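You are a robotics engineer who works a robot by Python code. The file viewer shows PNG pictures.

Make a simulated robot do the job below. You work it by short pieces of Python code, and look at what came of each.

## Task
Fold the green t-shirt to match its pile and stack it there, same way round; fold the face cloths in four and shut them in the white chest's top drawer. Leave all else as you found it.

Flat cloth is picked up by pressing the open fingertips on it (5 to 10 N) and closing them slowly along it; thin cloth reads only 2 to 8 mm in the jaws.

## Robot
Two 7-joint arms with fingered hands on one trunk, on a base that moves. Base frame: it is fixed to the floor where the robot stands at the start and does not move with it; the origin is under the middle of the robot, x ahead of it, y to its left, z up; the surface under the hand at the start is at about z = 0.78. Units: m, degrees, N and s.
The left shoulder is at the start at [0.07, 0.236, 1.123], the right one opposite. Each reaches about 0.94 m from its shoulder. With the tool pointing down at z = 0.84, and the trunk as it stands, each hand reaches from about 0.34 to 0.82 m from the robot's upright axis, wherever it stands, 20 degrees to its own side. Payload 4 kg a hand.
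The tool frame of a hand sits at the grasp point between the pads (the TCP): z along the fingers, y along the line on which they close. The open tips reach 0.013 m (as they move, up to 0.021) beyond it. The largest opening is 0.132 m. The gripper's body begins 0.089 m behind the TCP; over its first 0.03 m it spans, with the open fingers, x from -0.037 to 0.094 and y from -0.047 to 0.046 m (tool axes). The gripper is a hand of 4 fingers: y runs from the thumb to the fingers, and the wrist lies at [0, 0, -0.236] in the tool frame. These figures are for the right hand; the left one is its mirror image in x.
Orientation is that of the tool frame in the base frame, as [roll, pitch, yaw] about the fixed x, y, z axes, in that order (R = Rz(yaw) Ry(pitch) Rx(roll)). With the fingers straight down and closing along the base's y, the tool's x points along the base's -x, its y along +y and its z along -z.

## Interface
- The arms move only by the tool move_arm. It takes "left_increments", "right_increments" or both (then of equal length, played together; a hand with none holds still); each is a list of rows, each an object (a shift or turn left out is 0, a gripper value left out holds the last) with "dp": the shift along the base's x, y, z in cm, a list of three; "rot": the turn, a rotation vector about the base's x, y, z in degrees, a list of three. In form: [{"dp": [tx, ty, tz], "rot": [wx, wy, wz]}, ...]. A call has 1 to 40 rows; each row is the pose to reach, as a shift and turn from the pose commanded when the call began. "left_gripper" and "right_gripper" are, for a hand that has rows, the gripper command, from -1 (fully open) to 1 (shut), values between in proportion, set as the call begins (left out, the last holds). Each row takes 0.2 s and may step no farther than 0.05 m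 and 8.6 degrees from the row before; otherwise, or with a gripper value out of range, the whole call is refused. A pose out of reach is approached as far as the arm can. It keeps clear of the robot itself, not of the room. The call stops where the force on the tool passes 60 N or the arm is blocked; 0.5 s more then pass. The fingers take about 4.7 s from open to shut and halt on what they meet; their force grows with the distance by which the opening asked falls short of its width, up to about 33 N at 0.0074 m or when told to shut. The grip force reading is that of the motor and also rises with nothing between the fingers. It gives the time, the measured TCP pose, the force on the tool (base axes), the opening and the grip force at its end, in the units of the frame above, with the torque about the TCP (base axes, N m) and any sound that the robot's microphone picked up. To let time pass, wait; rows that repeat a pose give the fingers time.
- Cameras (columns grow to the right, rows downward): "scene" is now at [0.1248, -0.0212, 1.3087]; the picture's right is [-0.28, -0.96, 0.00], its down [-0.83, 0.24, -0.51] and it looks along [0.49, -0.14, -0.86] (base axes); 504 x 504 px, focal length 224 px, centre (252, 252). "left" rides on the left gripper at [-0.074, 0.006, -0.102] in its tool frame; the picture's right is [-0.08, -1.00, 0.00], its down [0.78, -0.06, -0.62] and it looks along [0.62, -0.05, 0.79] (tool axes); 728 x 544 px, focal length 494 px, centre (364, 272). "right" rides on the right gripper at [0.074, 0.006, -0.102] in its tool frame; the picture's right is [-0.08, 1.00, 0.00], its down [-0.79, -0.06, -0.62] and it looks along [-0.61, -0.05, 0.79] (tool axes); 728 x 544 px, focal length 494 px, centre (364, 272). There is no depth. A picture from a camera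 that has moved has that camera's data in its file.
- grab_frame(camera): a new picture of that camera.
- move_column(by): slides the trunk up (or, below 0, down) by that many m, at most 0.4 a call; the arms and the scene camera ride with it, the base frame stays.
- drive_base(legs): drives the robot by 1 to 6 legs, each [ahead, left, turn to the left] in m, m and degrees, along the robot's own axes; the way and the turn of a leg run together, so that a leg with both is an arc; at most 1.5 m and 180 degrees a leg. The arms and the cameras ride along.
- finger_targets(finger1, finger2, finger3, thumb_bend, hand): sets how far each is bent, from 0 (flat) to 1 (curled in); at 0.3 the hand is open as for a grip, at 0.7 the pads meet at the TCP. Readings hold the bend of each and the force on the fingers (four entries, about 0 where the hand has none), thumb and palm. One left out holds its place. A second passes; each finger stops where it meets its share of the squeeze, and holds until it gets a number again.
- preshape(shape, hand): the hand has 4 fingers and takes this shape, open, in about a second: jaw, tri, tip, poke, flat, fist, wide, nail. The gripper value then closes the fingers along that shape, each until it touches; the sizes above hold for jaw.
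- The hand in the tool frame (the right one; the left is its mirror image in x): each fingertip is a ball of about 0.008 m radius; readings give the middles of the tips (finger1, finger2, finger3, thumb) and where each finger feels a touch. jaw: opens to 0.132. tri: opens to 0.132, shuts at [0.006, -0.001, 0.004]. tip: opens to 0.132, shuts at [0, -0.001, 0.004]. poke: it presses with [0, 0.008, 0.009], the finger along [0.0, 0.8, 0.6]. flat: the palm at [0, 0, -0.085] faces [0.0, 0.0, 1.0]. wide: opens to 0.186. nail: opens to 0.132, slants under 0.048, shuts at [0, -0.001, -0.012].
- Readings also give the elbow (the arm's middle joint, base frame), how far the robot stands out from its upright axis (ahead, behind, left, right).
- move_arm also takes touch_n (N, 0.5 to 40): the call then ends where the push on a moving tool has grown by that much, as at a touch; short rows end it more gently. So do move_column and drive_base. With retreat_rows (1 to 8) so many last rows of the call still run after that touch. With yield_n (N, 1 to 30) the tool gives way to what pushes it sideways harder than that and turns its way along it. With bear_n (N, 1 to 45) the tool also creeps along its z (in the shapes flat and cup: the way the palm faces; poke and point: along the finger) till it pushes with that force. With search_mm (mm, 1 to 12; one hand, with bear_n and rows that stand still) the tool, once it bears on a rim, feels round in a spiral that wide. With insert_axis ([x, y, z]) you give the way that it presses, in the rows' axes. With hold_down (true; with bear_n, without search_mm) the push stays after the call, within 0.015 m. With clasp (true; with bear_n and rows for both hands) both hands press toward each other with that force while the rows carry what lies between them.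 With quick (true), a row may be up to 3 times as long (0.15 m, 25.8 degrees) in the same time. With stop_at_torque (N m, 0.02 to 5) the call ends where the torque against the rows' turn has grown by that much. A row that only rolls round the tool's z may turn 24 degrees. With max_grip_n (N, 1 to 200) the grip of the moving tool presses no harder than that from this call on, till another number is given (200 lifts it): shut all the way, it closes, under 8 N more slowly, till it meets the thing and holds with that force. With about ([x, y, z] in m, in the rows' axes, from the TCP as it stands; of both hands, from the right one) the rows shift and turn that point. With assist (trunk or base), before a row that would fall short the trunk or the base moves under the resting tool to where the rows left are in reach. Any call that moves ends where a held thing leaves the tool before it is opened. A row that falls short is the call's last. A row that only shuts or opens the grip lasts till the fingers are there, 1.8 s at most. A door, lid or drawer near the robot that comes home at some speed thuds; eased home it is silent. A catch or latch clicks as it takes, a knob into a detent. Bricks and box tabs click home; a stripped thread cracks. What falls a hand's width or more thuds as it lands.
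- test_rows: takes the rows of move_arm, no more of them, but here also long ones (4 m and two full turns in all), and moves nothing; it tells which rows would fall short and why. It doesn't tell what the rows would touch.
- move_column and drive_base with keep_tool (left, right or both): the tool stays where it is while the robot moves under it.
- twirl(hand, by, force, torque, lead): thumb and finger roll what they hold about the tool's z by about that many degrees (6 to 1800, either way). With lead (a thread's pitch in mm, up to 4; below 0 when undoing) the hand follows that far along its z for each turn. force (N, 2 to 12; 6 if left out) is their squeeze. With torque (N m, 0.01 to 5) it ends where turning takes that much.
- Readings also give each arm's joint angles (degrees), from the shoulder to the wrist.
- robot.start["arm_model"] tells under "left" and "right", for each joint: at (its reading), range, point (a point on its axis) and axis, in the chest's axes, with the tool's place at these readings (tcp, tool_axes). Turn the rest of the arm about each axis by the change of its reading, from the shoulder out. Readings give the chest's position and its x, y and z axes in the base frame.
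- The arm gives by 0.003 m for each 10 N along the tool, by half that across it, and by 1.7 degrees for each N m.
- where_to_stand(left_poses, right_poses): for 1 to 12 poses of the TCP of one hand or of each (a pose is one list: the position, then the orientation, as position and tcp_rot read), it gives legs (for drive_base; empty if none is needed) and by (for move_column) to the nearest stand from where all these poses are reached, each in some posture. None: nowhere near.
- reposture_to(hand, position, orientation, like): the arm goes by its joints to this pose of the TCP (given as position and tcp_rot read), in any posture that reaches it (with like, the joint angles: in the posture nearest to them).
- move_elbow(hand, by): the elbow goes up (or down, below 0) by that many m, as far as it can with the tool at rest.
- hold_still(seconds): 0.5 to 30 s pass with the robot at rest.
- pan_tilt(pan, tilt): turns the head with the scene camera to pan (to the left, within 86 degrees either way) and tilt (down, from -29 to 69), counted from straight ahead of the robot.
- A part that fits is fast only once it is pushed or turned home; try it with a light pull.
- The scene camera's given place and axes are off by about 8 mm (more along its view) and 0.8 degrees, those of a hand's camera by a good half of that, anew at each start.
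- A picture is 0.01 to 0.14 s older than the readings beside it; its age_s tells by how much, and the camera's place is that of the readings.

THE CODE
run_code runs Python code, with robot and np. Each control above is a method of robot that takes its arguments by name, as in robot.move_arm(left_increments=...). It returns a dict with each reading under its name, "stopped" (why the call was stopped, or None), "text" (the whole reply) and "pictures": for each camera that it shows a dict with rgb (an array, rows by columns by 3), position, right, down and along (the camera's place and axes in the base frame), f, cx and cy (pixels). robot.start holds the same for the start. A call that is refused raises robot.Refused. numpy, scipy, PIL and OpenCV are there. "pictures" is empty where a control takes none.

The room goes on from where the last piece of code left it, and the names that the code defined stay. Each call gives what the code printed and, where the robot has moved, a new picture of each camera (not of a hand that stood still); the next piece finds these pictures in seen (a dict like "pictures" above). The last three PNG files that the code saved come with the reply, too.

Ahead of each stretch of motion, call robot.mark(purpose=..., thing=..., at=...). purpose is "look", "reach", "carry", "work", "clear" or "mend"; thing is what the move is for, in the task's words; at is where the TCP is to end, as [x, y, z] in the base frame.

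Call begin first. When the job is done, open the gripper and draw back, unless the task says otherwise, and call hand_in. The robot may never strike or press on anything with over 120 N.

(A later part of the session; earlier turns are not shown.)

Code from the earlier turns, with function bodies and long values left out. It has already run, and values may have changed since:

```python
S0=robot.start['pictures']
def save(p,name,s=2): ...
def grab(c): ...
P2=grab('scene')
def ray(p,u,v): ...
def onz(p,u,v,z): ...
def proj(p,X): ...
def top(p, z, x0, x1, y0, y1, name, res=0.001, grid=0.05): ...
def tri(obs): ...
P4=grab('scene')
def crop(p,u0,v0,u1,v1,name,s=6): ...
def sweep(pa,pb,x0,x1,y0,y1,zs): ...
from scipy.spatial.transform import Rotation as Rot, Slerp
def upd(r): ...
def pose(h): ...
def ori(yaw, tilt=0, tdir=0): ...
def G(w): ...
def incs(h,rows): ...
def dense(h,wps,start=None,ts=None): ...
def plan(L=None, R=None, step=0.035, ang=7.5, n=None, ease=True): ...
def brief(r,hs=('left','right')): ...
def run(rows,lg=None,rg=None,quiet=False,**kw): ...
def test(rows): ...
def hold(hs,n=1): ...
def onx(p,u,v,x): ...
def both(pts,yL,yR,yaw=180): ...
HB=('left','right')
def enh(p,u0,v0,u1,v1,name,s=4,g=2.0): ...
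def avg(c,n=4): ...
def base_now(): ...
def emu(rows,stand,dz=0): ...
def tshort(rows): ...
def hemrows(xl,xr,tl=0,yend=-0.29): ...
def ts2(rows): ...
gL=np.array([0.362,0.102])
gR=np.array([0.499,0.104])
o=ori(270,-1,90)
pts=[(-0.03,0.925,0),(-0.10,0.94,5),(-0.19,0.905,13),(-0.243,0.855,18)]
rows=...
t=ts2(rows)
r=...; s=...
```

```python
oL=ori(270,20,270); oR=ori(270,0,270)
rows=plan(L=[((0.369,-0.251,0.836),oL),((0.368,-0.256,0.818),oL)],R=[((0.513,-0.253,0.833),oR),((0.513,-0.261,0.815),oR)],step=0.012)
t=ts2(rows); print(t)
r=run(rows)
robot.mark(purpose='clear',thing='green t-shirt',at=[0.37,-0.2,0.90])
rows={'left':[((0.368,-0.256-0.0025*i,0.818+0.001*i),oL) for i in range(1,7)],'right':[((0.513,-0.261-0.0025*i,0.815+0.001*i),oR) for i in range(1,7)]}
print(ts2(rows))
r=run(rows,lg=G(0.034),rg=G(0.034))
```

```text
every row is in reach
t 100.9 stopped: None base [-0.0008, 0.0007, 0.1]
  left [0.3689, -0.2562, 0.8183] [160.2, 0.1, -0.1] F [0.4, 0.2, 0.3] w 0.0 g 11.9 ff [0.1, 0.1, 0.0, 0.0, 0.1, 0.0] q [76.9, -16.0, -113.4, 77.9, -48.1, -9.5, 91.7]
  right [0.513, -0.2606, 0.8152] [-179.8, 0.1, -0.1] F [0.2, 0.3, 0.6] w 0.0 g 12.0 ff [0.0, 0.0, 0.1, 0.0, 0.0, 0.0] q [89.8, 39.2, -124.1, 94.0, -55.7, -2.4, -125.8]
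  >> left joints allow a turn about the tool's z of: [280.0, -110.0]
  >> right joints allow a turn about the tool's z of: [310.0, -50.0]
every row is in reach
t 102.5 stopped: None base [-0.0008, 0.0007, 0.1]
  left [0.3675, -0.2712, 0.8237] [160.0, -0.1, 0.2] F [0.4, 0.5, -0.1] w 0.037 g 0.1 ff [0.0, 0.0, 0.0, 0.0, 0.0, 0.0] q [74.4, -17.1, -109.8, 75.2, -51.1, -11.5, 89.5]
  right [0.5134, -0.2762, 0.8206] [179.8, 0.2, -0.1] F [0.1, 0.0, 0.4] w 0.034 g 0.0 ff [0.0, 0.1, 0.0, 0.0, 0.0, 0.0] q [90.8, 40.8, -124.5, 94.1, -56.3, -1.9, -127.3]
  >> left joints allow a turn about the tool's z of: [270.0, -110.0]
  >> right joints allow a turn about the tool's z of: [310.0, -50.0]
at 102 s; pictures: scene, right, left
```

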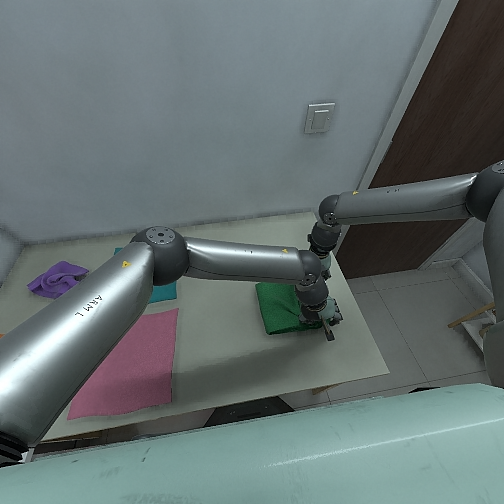

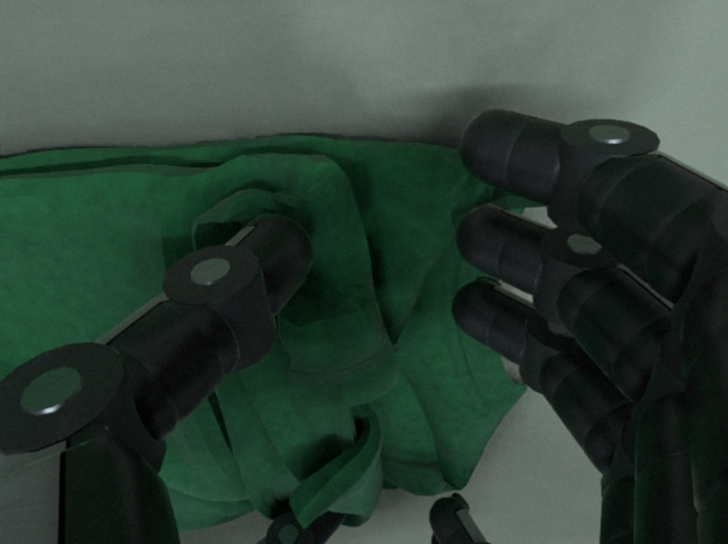

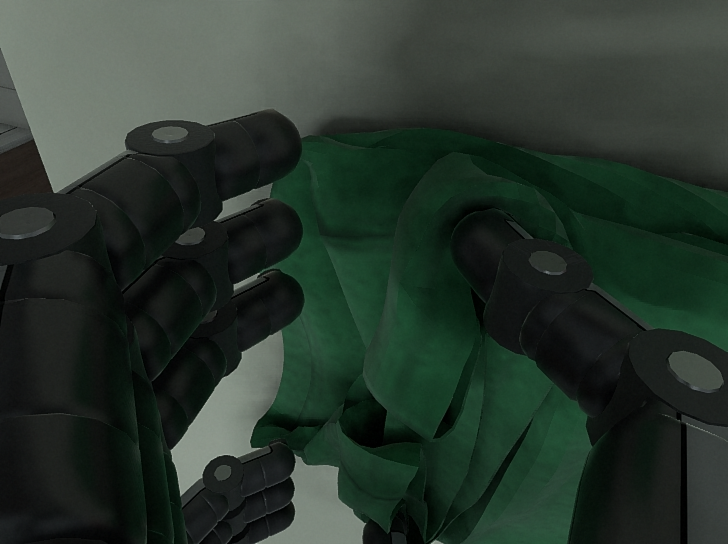

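```python
robot.mark(purpose='reach',thing='green t-shirt',at=[0.375,-0.105,0.80])
rows=plan(L=[((0.368,-0.268,0.865),ori(270,20,270)),((0.372,-0.18,0.885),ori(270,10,270)),((0.375,-0.10,0.86),ori(270))],
          R=[((0.513,-0.274,0.862),ori(270)),((0.513,-0.18,0.882),ori(270)),((0.512,-0.095,0.857),ori(270))],step=0.03)
t=ts2(rows); print(t)
r=run(rows,lg=G(0.04),rg=G(0.04))
s=grab('scene'); top(s,0.795,0.2,0.7,-0.45,0.25,'t0.png',res=0.0006)
```

```text
every row is in reach
t 105.0 stopped: None base [-0.0008, 0.0007, 0.1]
  left [0.3746, -0.0995, 0.8602] [179.8, 0.0, 0.0] F [0.2, -0.2, -0.1] w 0.0399 g 0.0 ff [0.0, 0.0, 0.0, 0.0, 0.0, 0.0] q [83.9, -6.5, -108.9, 94.1, -72.1, -7.6, 100.5]
  right [0.5118, -0.0954, 0.8572] [179.9, -0.1, 0.2] F [0.2, 0.2, -0.1] w 0.0393 g 0.0 ff [0.0, 0.0, 0.0, 0.0, 0.0, 0.0] q [90.6, 19.5, -116.8, 93.0, -63.4, -1.1, -107.1]
  >> left joints allow a turn about the tool's z of: [200.0, -70.0]
  >> right joints allow a turn about the tool's z of: [290.0, -80.0]
at 105 s; pictures: scene, right, left, t0.png
```

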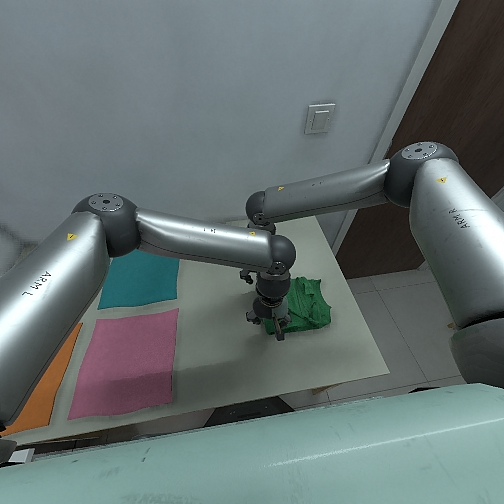

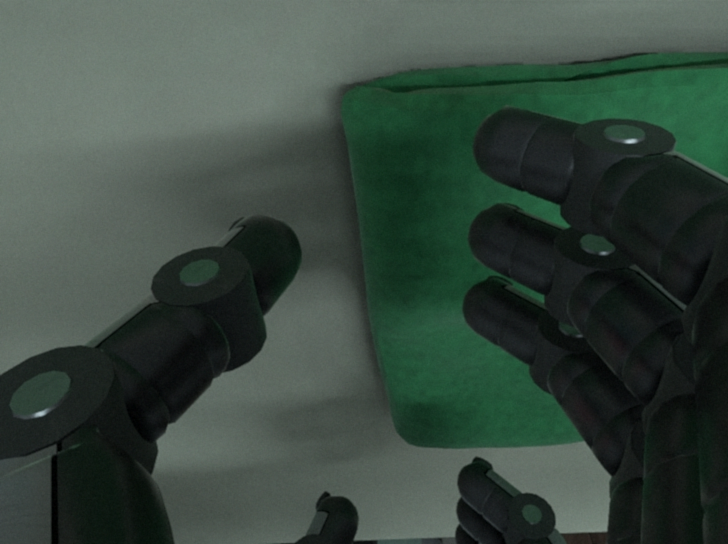

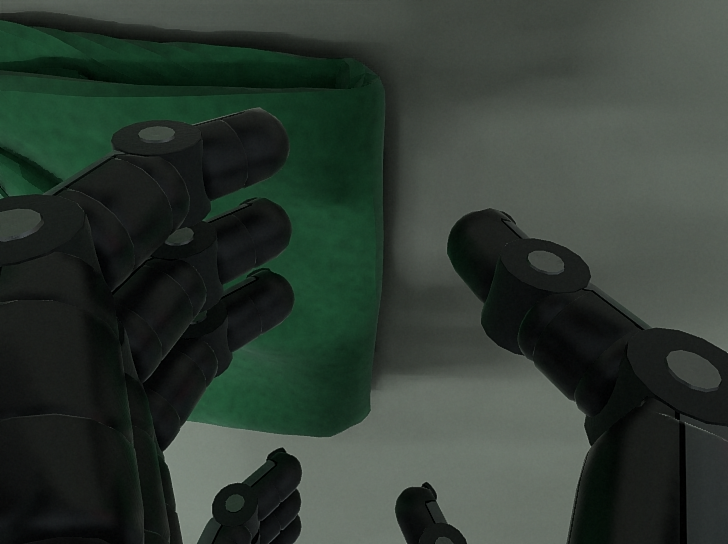

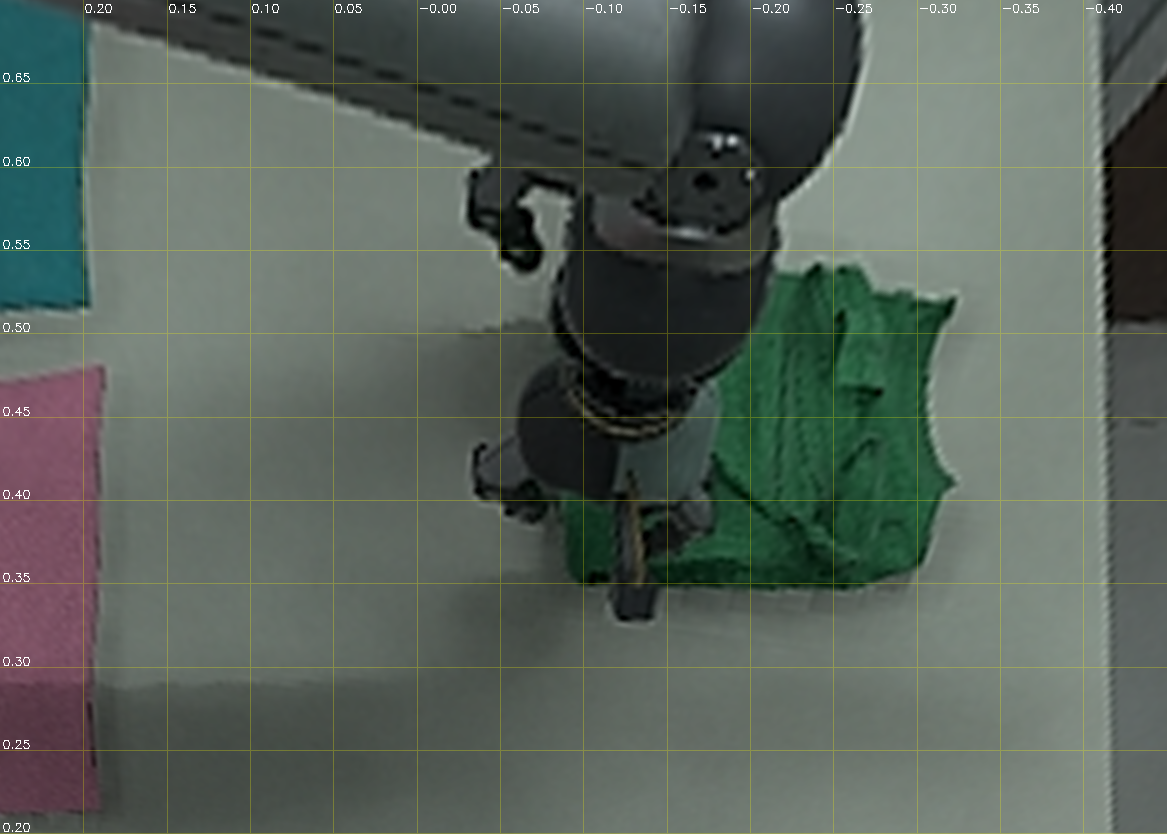

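```python
sl,sr=seen['left'],seen['right']
print('L',onz(sl,375,75,0.792),onz(sl,384,150,0.792),onz(sl,380,280,0.792),onz(sl,370,410,0.792))
print('R',onz(sr,343,90,0.788),onz(sr,349,170,0.788),onz(sr,367,300,0.788),onz(sr,398,430,0.788))
def onplane(p,u,v,ax,val):
    d=ray(p,u,v); o=np.array(p['position']); return o+d*(val-o[ax])/d[ax]
```

```text
L [ 0.35030583 -0.09833407  0.792     ] [ 0.37652526 -0.0926408   0.792     ] [ 0.43757029 -0.08817951  0.792     ] [ 0.53099265 -0.08471397  0.792     ]
R [ 0.52990192 -0.09005894  0.788     ] [ 0.5001186  -0.08930972  0.788     ] [ 0.43458563 -0.09144092  0.788     ] [ 0.3324474  -0.10232198  0.788     ]
at 105 s; pictures: none, as the robot has not moved
```

```python
gL=np.array([0.375,-0.112]); gR=np.array([0.508,-0.109]); o=ori(270,6,270)
rows=plan(L=[((*gL,0.825),o),((*gL,0.804),o)],R=[((*gR,0.822),o),((*gR,0.800),o)],step=0.02)
t=ts2(rows); print(t)
if 'every row' in t:
    r=run(rows,quiet=True)
    r=run(hold(HB,4),bear_n=7)
    r=run(hold(HB,1),lg=1,rg=1,bear_n=7,max_grip_n=20)
    print(r['left_fingertips'],r['right_fingertips'])
```

```text
every row is in reach
t 107.7 stopped: None base [-0.0008, 0.0007, 0.1]
  left [0.3755, -0.1121, 0.8028] [173.7, -0.4, 0.1] F [-0.1, 1.8, 5.7] w 0.0399 g 0.1 ff [0.0, 0.0, 0.0, 0.1, 0.0, 0.0] q [77.1, -4.1, -112.6, 90.5, -62.0, -14.1, 93.2]
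  right [0.5077, -0.1085, 0.7975] [174.2, -0.1, -0.3] F [-0.4, 0.5, 4.8] w 0.0396 g 0.0 ff [0.1, 0.0, 0.0, 0.0, 0.0, 0.0] q [84.8, 14.1, -121.0, 84.9, -62.9, -4.3, -107.9]
  >> left joints allow a turn about the tool's z of: [290.0, -80.0]
  >> right joints allow a turn about the tool's z of: [290.0, -70.0]
t 110.4 stopped: None base [-0.0008, 0.0007, 0.1]
  left [0.3751, -0.1137, 0.8034] [173.6, -0.3, 0.0] F [0.7, -0.3, 6.5] w 0.0023 g 19.4 ff [0.0, 0.0, 0.0, 0.0, 0.0, 0.1] q [77.1, -4.2, -112.5, 90.4, -62.0, -14.0, 93.1]
  right [0.5081, -0.1093, 0.797] [173.8, 0.1, 0.0] F [-0.3, -0.8, 5.8] w 0.0026 g 19.6 ff [0.0, 0.0, 0.1, 0.0, 0.1, 0.0] q [84.8, 13.7, -121.2, 84.5, -63.3, -4.1, -108.1]
  >> left joints allow a turn about the tool's z of: [290.0, -80.0]
  >> right joints allow a turn about the tool's z of: [290.0, -70.0]
[[-0.0229, -0.0051, 0.0014], [-0.0001, 0.0197, 0.0065], [0.023, 0.0144, 0.0048], [0.0002, -0.0023, 0.0005]] [[0.0233, -0.0088, 0.0004], [0.0, 0.0235, 0.0054], [-0.023, 0.0175, 0.0044], [0.0005, -0.0001, 0.0012]]
at 110 s; pictures: scene, right, left
```

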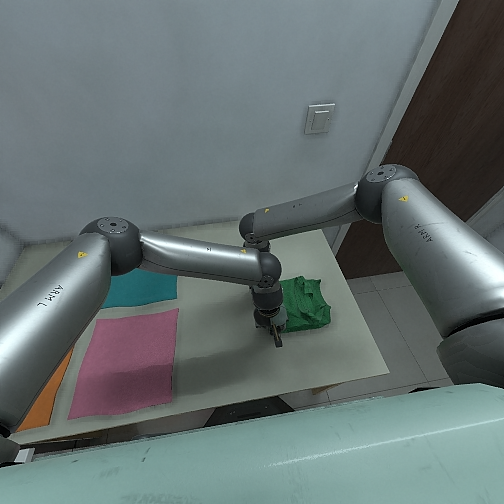

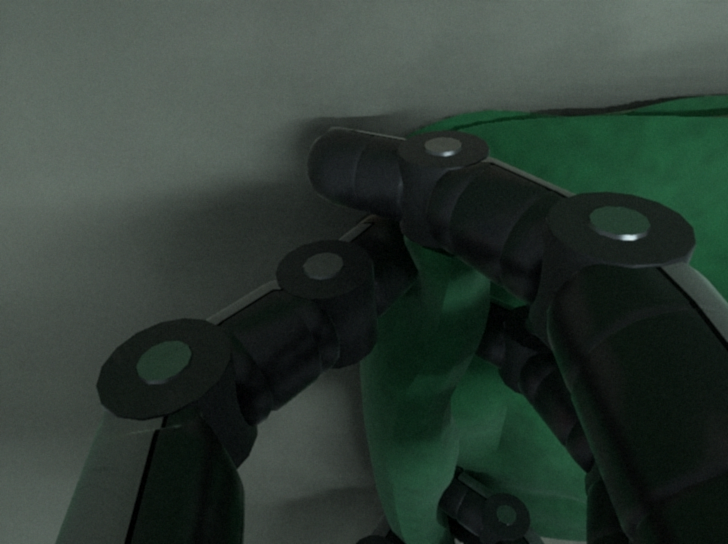

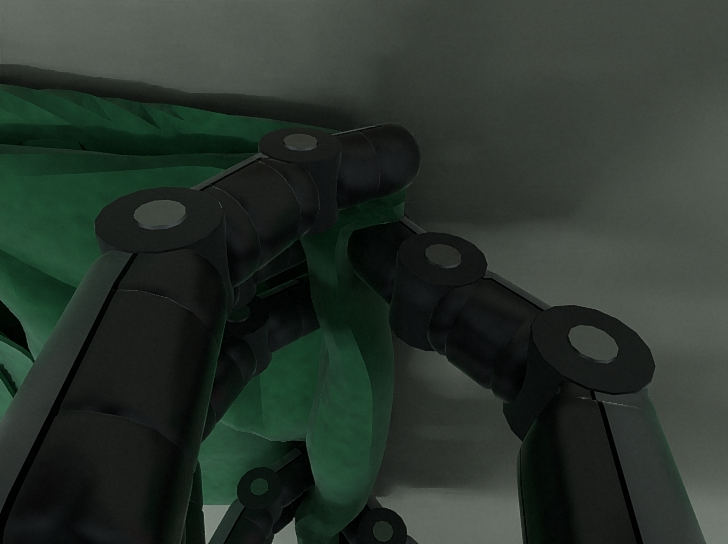

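```python
robot.mark(purpose='carry',thing='green t-shirt',at=[-0.395,0.555,0.85])
pl,ol=pose('left'); pr,orr=pose('right'); print(pl,pr)
pts=[(0.0,0.84,4),(-0.01,0.92,0),(-0.005,1.02,-8),(0.02,1.10,-12)]
rows=plan(L=[((0.375+0.012*i,-0.1137+dy,z),ori(270,t,270)) for i,(dy,z,t) in enumerate(pts)],R=[((0.511+0.012*i,-0.1093+dy,z-0.005),ori(270,t,270)) for i,(dy,z,t) in enumerate(pts)],step=0.025)
t=ts2(rows); print(t)
if 'every row' in t:
    r=run(rows)
    s=grab('scene'); enh(s,180,170,380,380,'c.png',5,1.4)
```

```text
[ 0.3751 -0.1137  0.8034] [ 0.5081 -0.1093  0.797 ]
every row is in reach
t 113.7 stopped: None base [-0.0008, 0.0007, 0.1]
  left [0.412, -0.0931, 1.0982] [-167.5, 0.2, -0.1] F [0.5, 0.0, -0.9] w 0.0017 g 20.0 ff [0.0, 0.0, 0.1, 0.1, 0.1, 0.0] q [127.9, -15.6, -110.9, 91.4, -71.4, 38.9, 101.7]
  right [0.5472, -0.0895, 1.0926] [-167.7, 0.1, 0.1] F [-0.7, 0.3, -0.2] w 0.002 g 20.1 ff [0.0, 0.1, 0.1, 0.1, 0.0, 0.1] q [113.1, 29.8, -107.0, 98.2, -69.8, 23.2, -108.9]
  >> left joints allow a turn about the tool's z of: [30.0, -70.0]
  >> right joints allow a turn about the tool's z of: [280.0, -70.0]
at 114 s; pictures: scene, right, left, c.png
```

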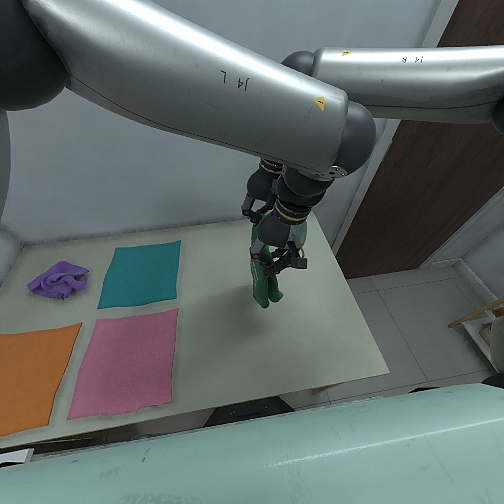

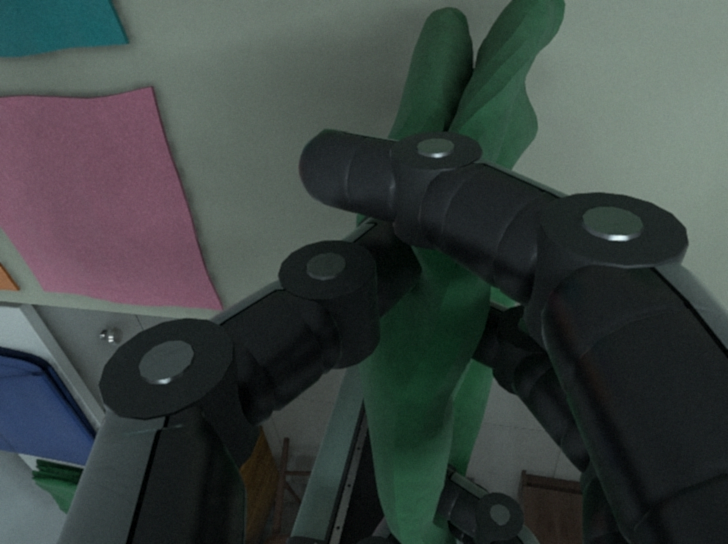

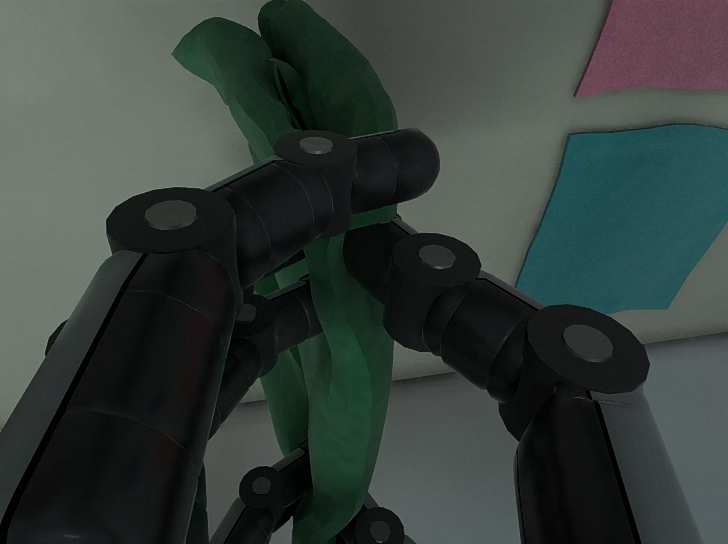

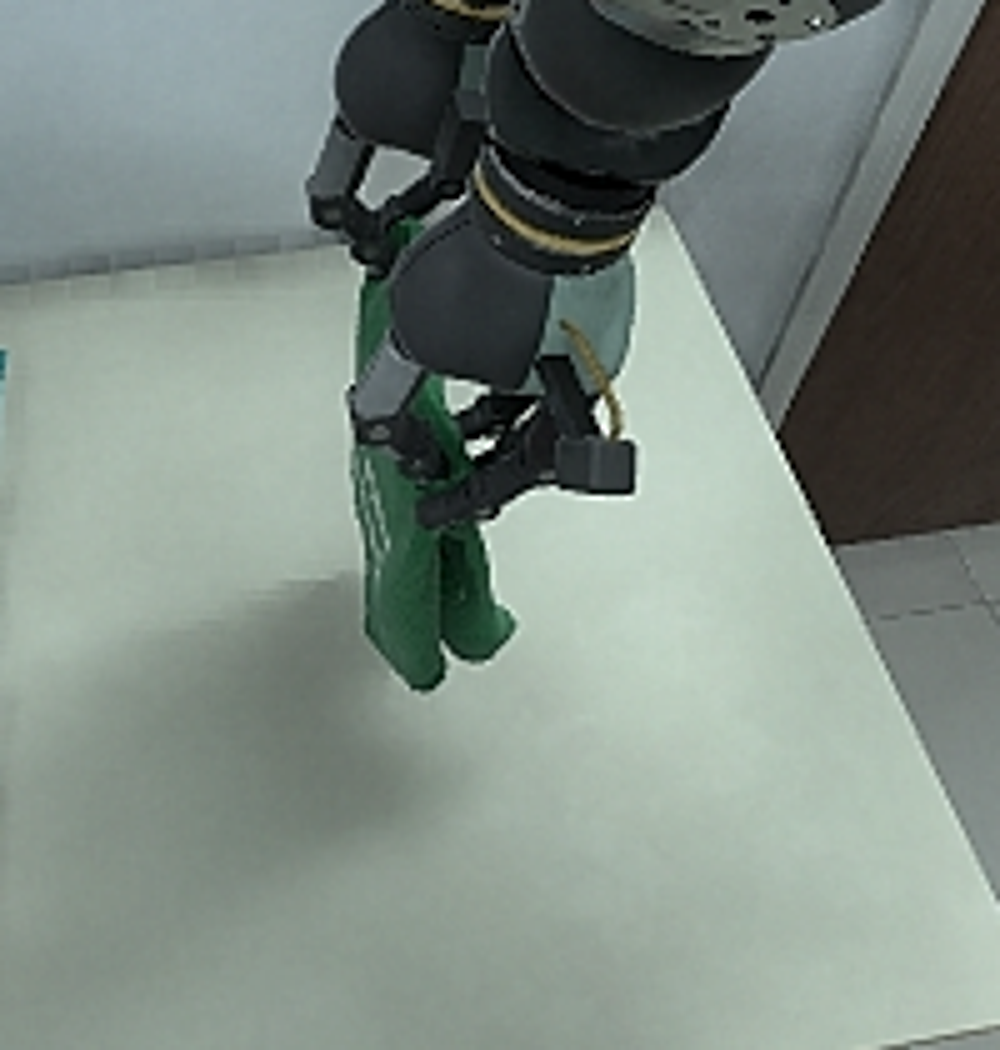

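```python
for uv in [(252,468),(179,477),(276,505),(145,464),(316,470),(489,497)]: print(uv,onz(S0['left'],*uv,0.0).round(2))
print('P4 board',onz(P4,140/3,1080/3,0).round(2),'stool',onz(P4,65/3,1140/3,0).round(2))
def pair(c,head,half,z,tilt,dz=-0.004):
    # head: direction in which the print faces; left hand is to the left of it
    a=np.radians(head); l=np.array([-np.sin(a),np.cos(a)]); o=ori(head+180,tilt,head)
    return ((*(np.array(c)+half*l),z),o),((*(np.array(c)-half*l),z+dz),o)
W=[pair((0.49,-0.075),70,0.068,1.105,14),pair((0.505,-0.05),45,0.068,1.11,16),pair((0.515,-0.025),22,0.068,1.11,18),pair((0.52,0),0,0.068,1.11,20)]
rows=plan(L=[w[0] for w in W],R=[w[1] for w in W],step=0.025,ang=6)
print([round(np.linalg.norm(a[0]-b[0]),3) for a,b in zip(rows['left'],rows['right'])])
t=ts2(rows); print(t)
if 'every row' in t:
    r=run(rows)
    s=grab('scene'); enh(s,130,150,330,360,'c.png',5,1.4)
    print(r['stands out'])
```

```text
(252, 468) [-1.28  0.4   0.  ]
(179, 477) [-1.36  0.7   0.  ]
(276, 505) [-1.57  0.32  0.  ]
(145, 464) [-1.28  0.81  0.  ]
(316, 470) [-1.28  0.15  0.  ]
(489, 497) [-1.45 -0.58  0.  ]
P4 board [-1.25  0.8   0.  ] stool [-1.33  0.69  0.  ]
[np.float64(0.135), np.float64(0.136), np.float64(0.136), np.float64(0.136), np.float64(0.135), np.float64(0.134), np.float64(0.135), np.float64(0.136), np.float64(0.137), np.float64(0.137), np.float64(0.136), np.float64(0.136), np.float64(0.136), np.float64(0.136), np.float64(0.136), np.float64(0.136), np.float64(0.136)]
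every row is in reach
t 119.7 stopped: None base [-0.0008, 0.0007, 0.1]
  left [0.5191, 0.0689, 1.1098] [-159.9, -0.1, -90.0] F [0.2, -1.4, -0.5] w 0.0017 g 19.8 ff [0.0, 0.0, 0.0, 0.0, 0.0, 0.1] q [137.9, 14.3, -127.9, 119.5, -51.2, 9.5, 9.5]
  right [0.52, -0.0668, 1.1062] [-159.8, -0.1, -90.3] F [0.4, 2.2, -0.7] w 0.0017 g 19.5 ff [0.0, 0.0, 0.0, 0.1, 0.0, 0.0] q [123.4, 20.8, -110.9, 117.4, -70.3, 3.5, 5.2]
  >> left joints allow a turn about the tool's z of: [190.0, -170.0]
  >> right joints allow a turn about the tool's z of: [170.0, -180.0]
[0.56, 0.29, 0.37, 0.4]
at 120 s; pictures: scene, right, left, c.png
```

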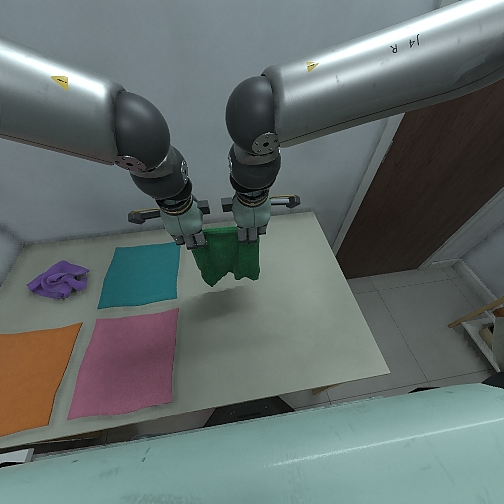

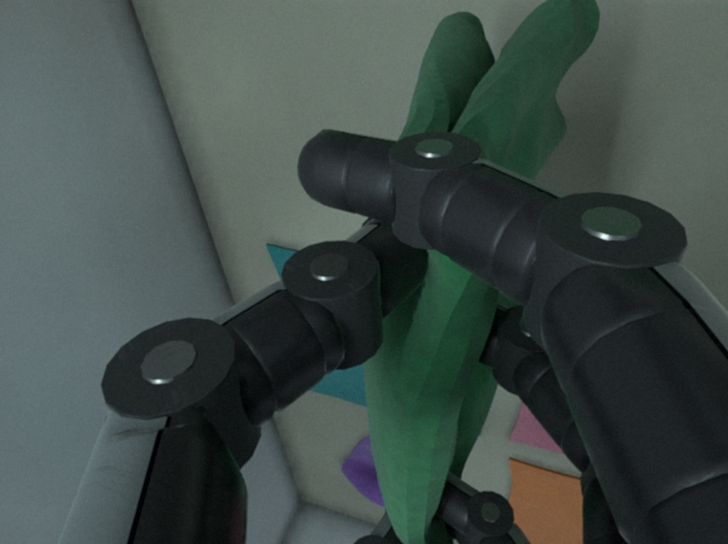

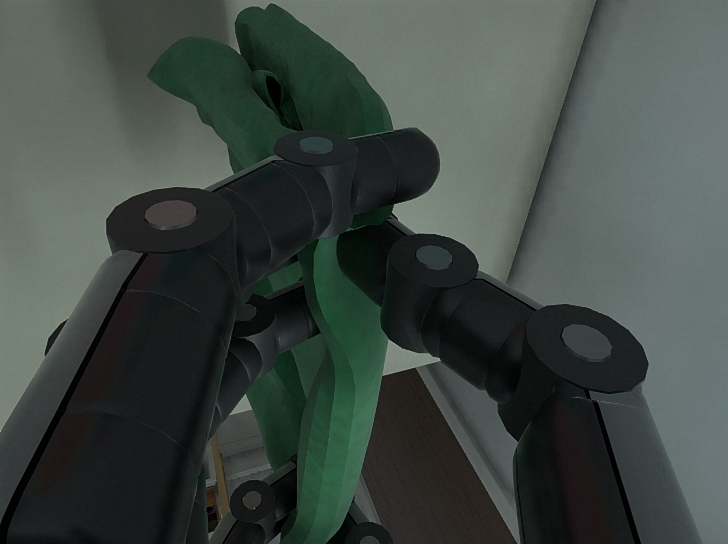

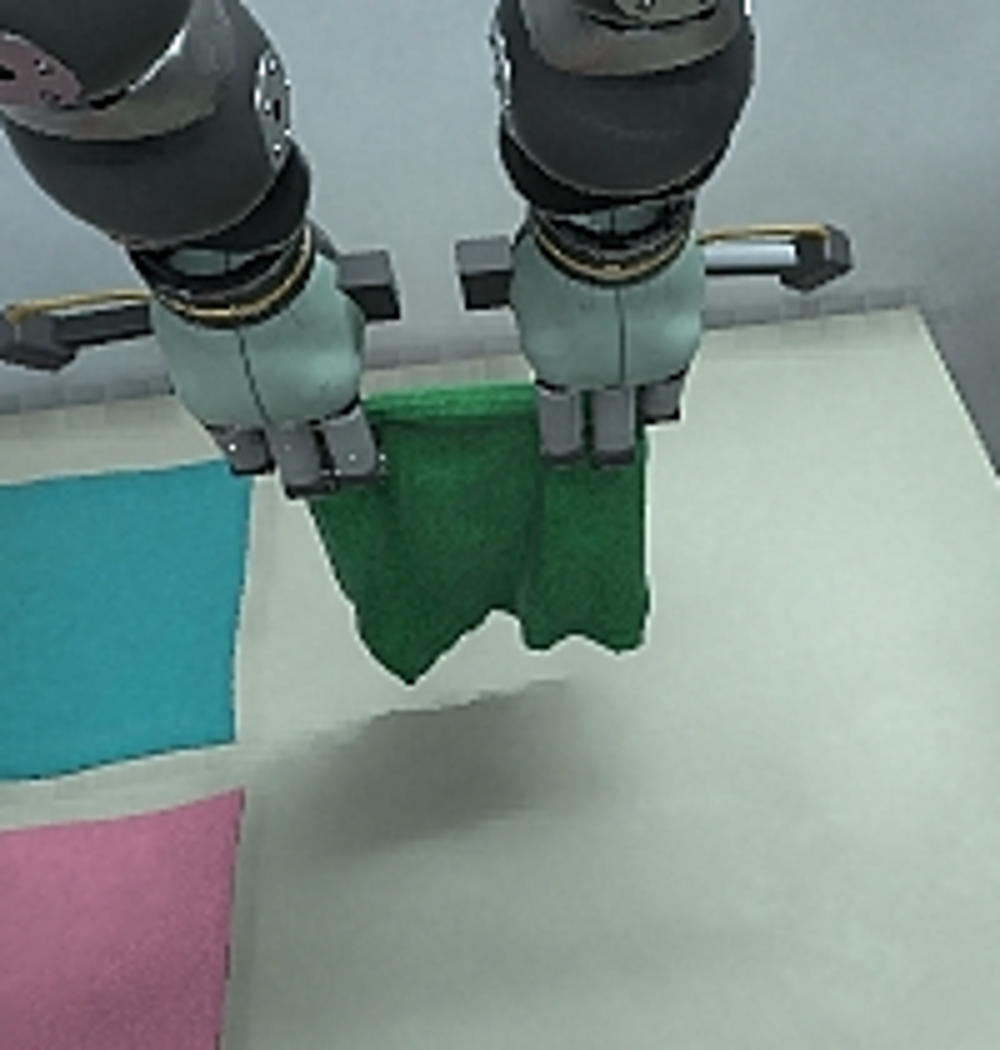

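```python
def leg(frm,to):
    d=Rot.from_euler('z',-frm[2],degrees=True).apply([to[0]-frm[0],to[1]-frm[1],0])[:2]; th=np.radians(to[2]-frm[2])
    if abs(th)>1e-4:
        M=np.array([[np.sin(th),-(1-np.cos(th))],[1-np.cos(th),np.sin(th)]])/th; d=np.linalg.solve(M,d)
    return [float(d[0]),float(d[1]),float(to[2]-frm[2])]
def drive(*stands,**kw):
    b,h=base_now(); cur=(b[0],b[1],h); legs=[]
    for s_ in stands: legs.append(leg(cur,s_)); cur=s_
    print('legs',np.round(legs,3).tolist())
    r=upd(robot.drive_base(legs=legs,**kw)); brief(r); return r
r=drive((-0.14,0.0,0),(-0.395,0.03,90))
upd(robot.pan_tilt(pan=0,tilt=52))
s=grab('scene'); top(s,0.815,-0.65,0.2,0.4,0.95,'t0.png',res=0.0007); enh(s,150,150,350,360,'c.png',5,1.4)
```

```text
legs [[-0.139, -0.001, -0.1], [-0.177, 0.224, 90.0]]
t 126.1 stopped: None base [-0.3954, 0.0345, 88.9]
  left [-0.4574, 0.5552, 1.1093] [-159.9, -0.1, -1.1] F [1.1, 0.0, -0.8] w 0.0017 g 19.8 ff [0.0, 0.0, 0.0, 0.0, 0.1, 0.0] q [137.8, 14.2, -128.0, 119.3, -51.2, 9.6, 9.3]
  right [-0.3215, 0.553, 1.1059] [-160.0, -0.3, -1.3] F [-1.6, 0.4, 0.1] w 0.0017 g 20.0 ff [0.0, 0.0, 0.1, 0.1, 0.0, 0.0] q [123.3, 20.7, -111.0, 117.1, -70.4, 3.7, 4.9]
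  >> cut short: leg 2
at 127 s; pictures: scene, right, left, t0.png, c.png
```

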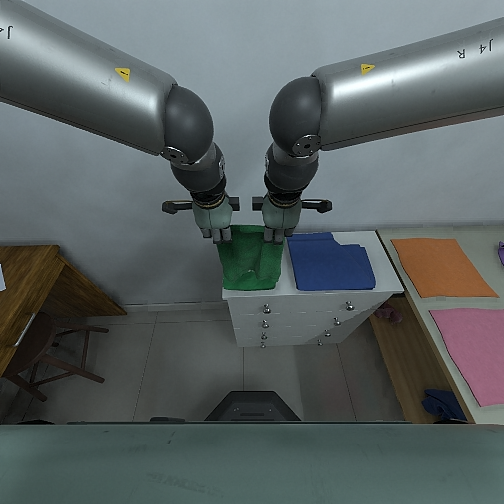

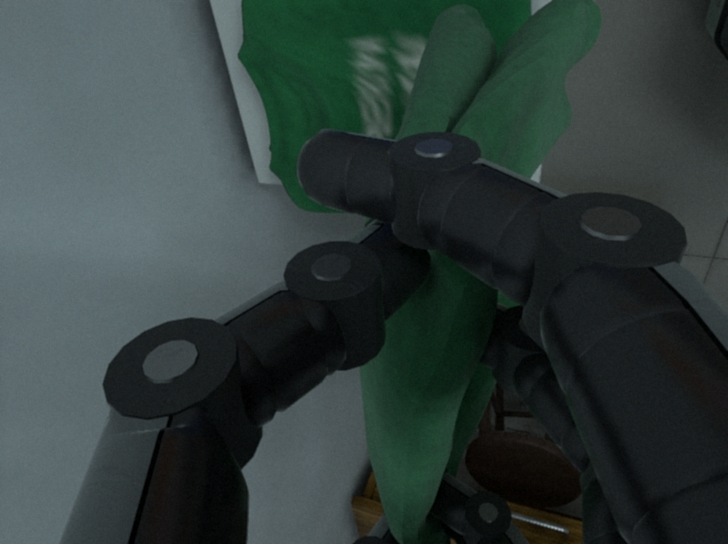

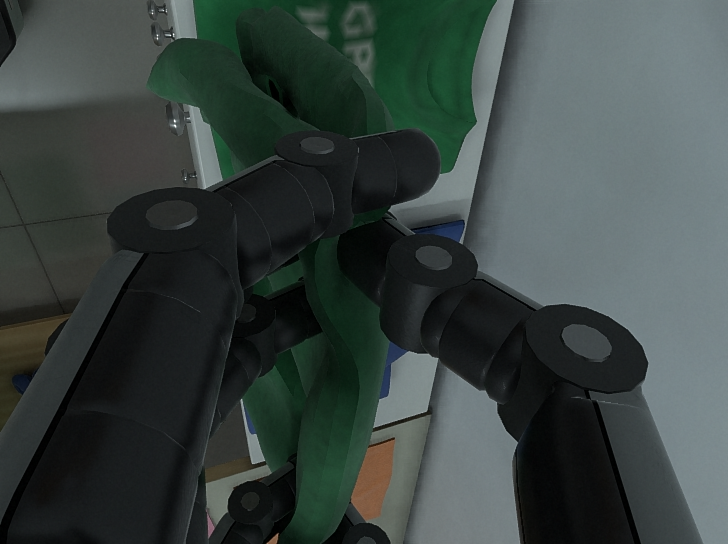

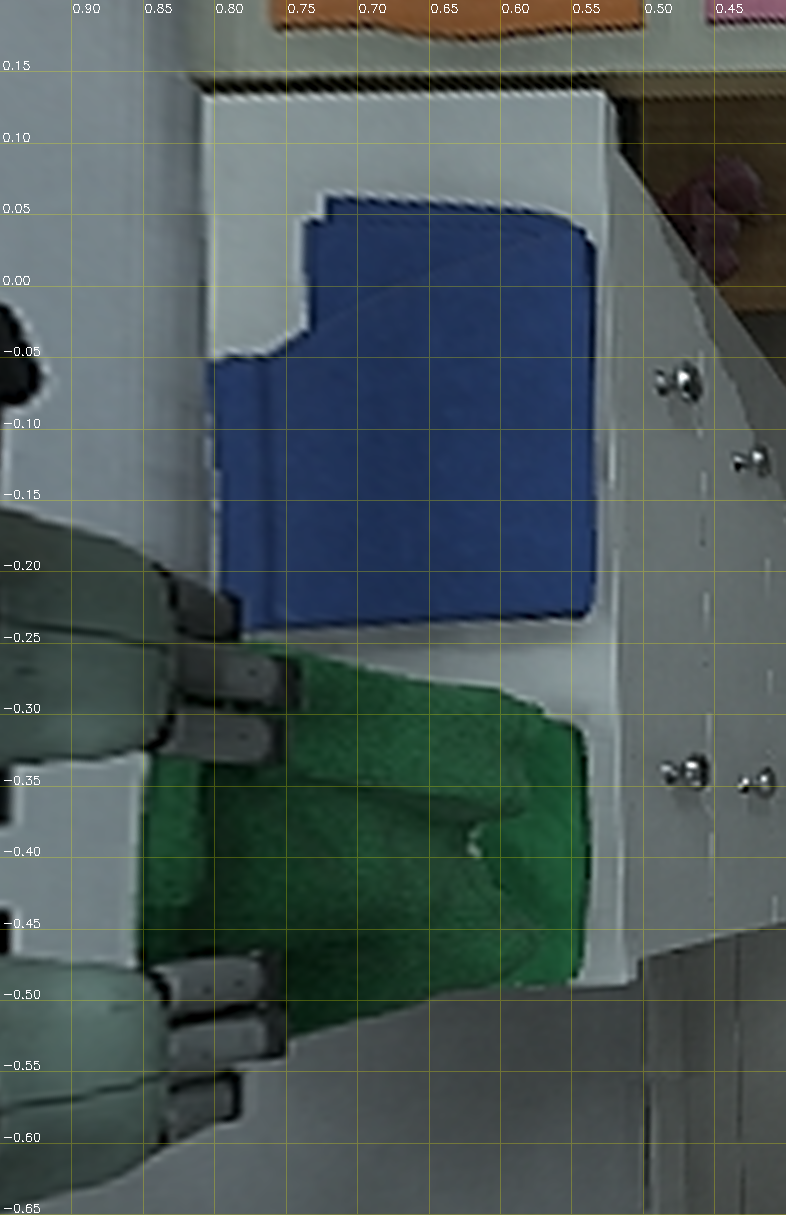

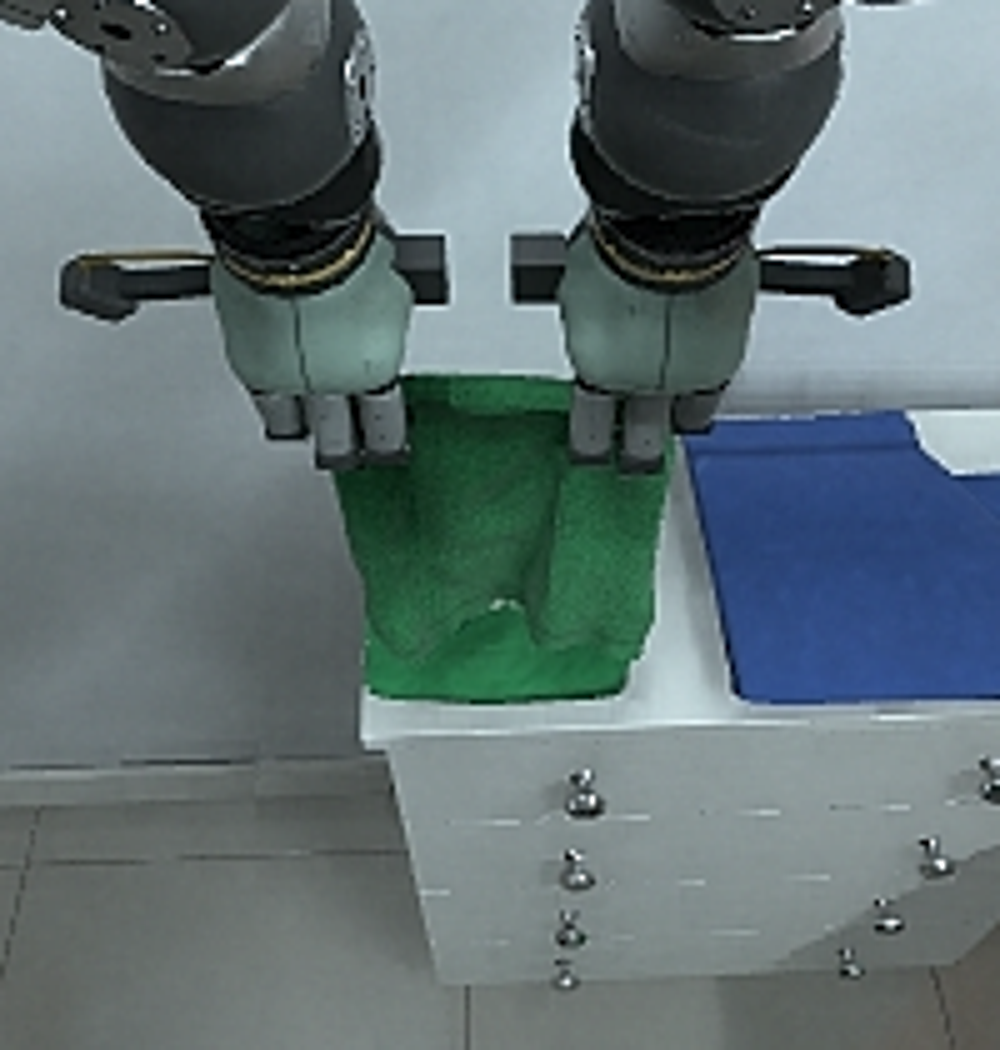

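```python
sl,sr=avg('left'),avg('right'); s=avg('scene'); PC=s
print('neck L(-x)',tri([(sl,497,0),(sr,271,160)]),' neck R(+x)',tri([(sl,477,122),(sr,241,52)]))
print('chest corner',tri([(s,150+362/5,150+735/5),(P4,271/3,988/3)]),tri([(s,150+362/5,150+735/5),(P2,20+115/6,290+590/6)]))
print('knob1',tri([(s,150+584/5,150+803/5),(P4,436/3,1027/3)]),tri([(s,150+584/5,150+803/5),(sl,175,118)]))
print('hem corner L',tri([(sl,148,77),(s,150+413/5,150+663/5)]))
print('pile shoulder R',onz(sl,447,174,0.815),'L',onz(sr,305,210,0.815))
top(sl,0.815,-0.55,-0.2,0.48,0.88,'t0.png',res=0.0005); top(sr,0.815,-0.55,-0.2,0.48,0.88,'t1.png',res=0.0005)
enh(s,360,290,480,430,'c.png',8,2.0)
```

```text
neck L(-x) [-0.45586837  0.78684181  0.79541502]  neck R(+x) [-0.34968375  0.78955305  0.7990207 ]
chest corner [-0.49439694  0.54085933  0.76698966] [-0.49447216  0.54010743  0.76656613]
knob1 [-0.32910604  0.52971223  0.66555487] [-0.33279731  0.51528052  0.6926498 ]
hem corner L [-0.44560043  0.50605036  0.9260892 ]
pile shoulder R [-0.30420316  0.76009152  0.815     ] L [-0.49836182  0.74249418  0.815     ]
at 127 s; pictures: t0.png, t1.png, c.png
```

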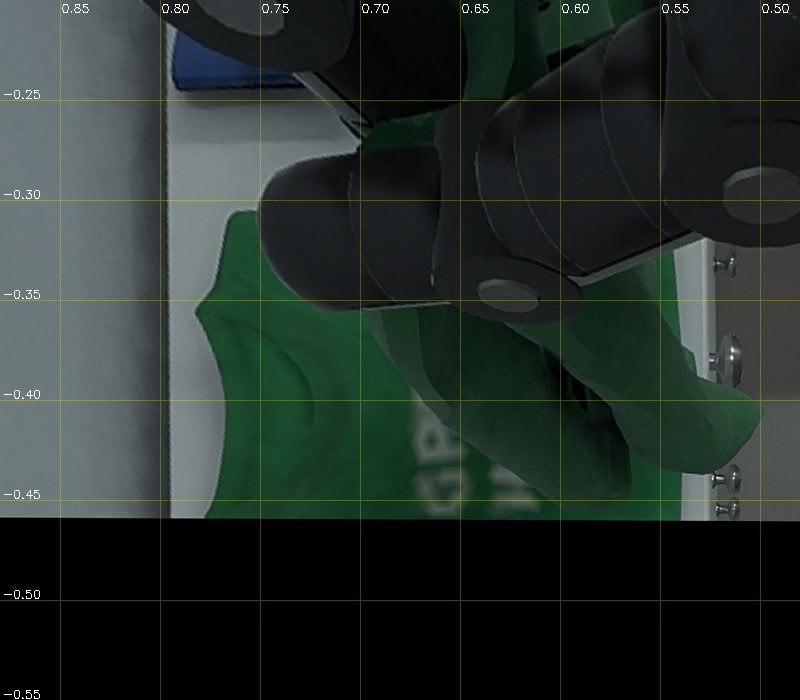

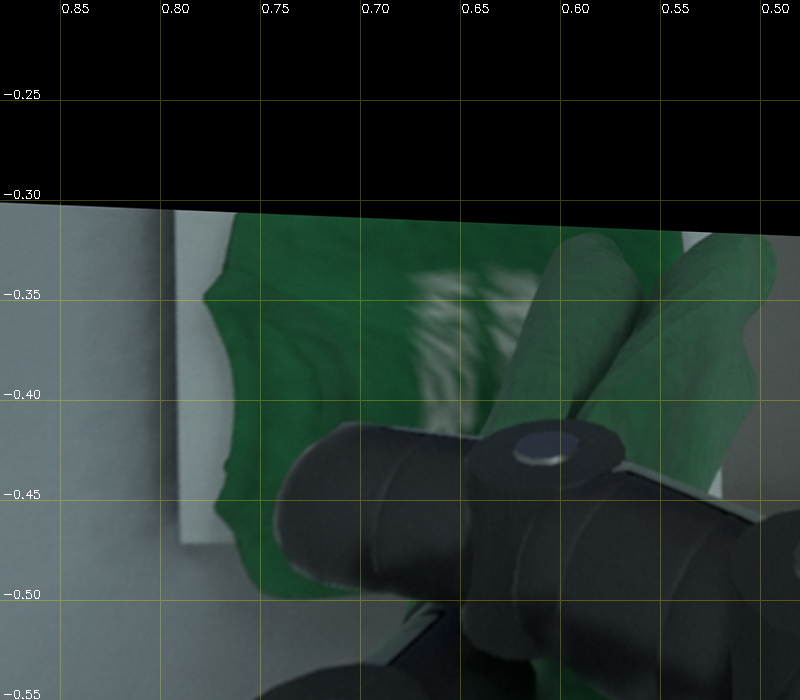

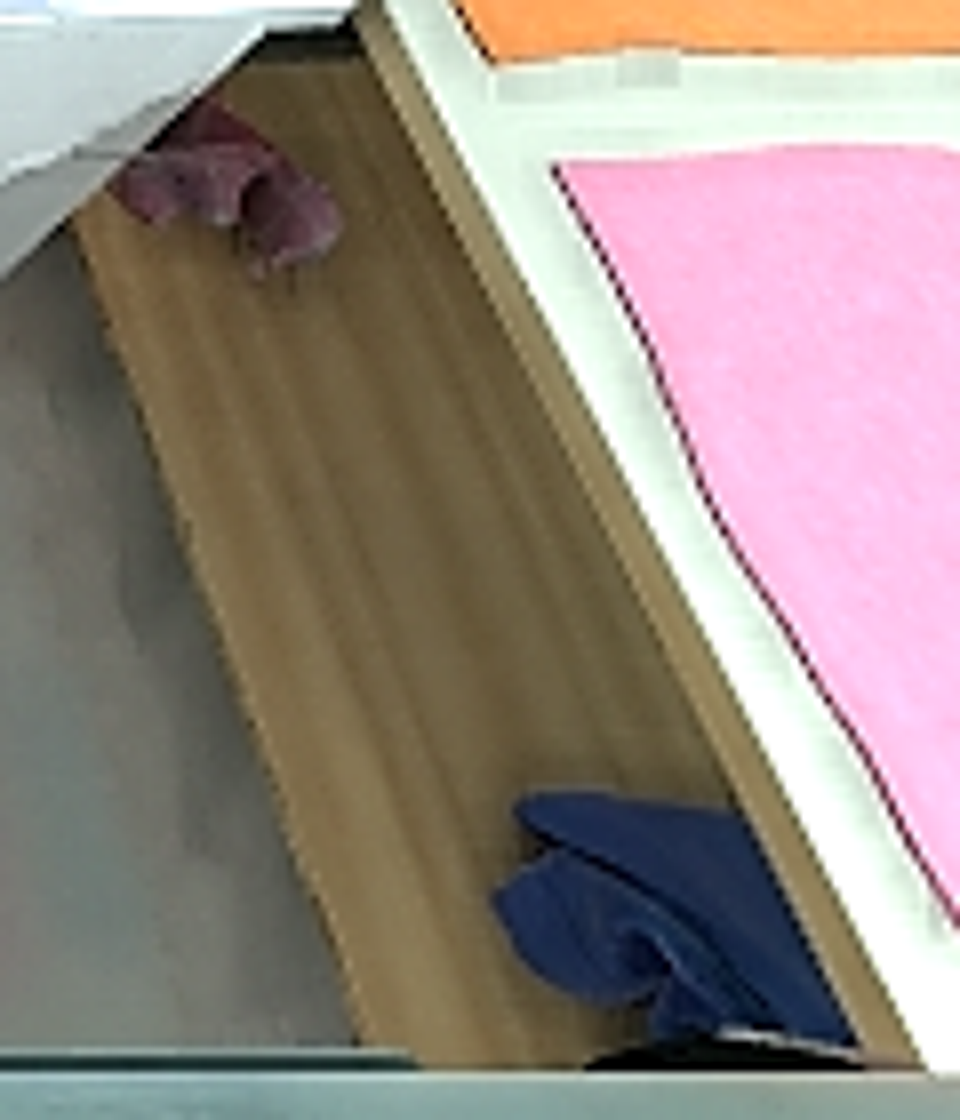

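```python
def pp(y,z,t,x=-0.398): return pair((x,y),90,0.0675,z,t)
W=[pp(0.64,1.10,38),pp(0.725,1.055,52)]
W2=[pp(0.70,1.00,52),pp(0.64,0.925,52),pp(0.59,0.87,50),pp(0.568,0.845,48)]
print(ts2({'left':[w[0] for w in W+W2],'right':[w[1] for w in W+W2]}))
rows=plan(L=[w[0] for w in W],R=[w[1] for w in W],step=0.02,ang=4)
t=ts2(rows); print(t)
if 'every row' in t:
    r=run(rows)
    s=grab('scene'); enh(s,170,150,330,320,'c.png',6,1.4)
```

```text
every row is in reach
every row is in reach
t 130.2 stopped: None base [-0.3952, 0.0347, 88.9]
  left [-0.4648, 0.7248, 1.0547] [-128.2, -0.2, 0.1] F [1.2, 0.3, -0.7] w 0.0017 g 19.9 ff [0.1, 0.0, 0.1, 0.0, 0.1, 0.0] q [112.3, 16.5, -125.9, 104.3, -53.0, -38.1, -4.5]
  right [-0.3301, 0.7249, 1.0509] [-127.9, -0.1, -0.2] F [-1.1, 0.1, -0.1] w 0.0017 g 19.8 ff [0.0, 0.0, 0.0, 0.0, 0.1, 0.0] q [110.8, 13.5, -124.8, 101.8, -52.4, -38.2, -6.0]
  >> left joints allow a turn about the tool's z of: [180.0, -360.0]
  >> right joints allow a turn about the tool's z of: [360.0, -180.0]
at 130 s; pictures: scene, right, left, c.png
```

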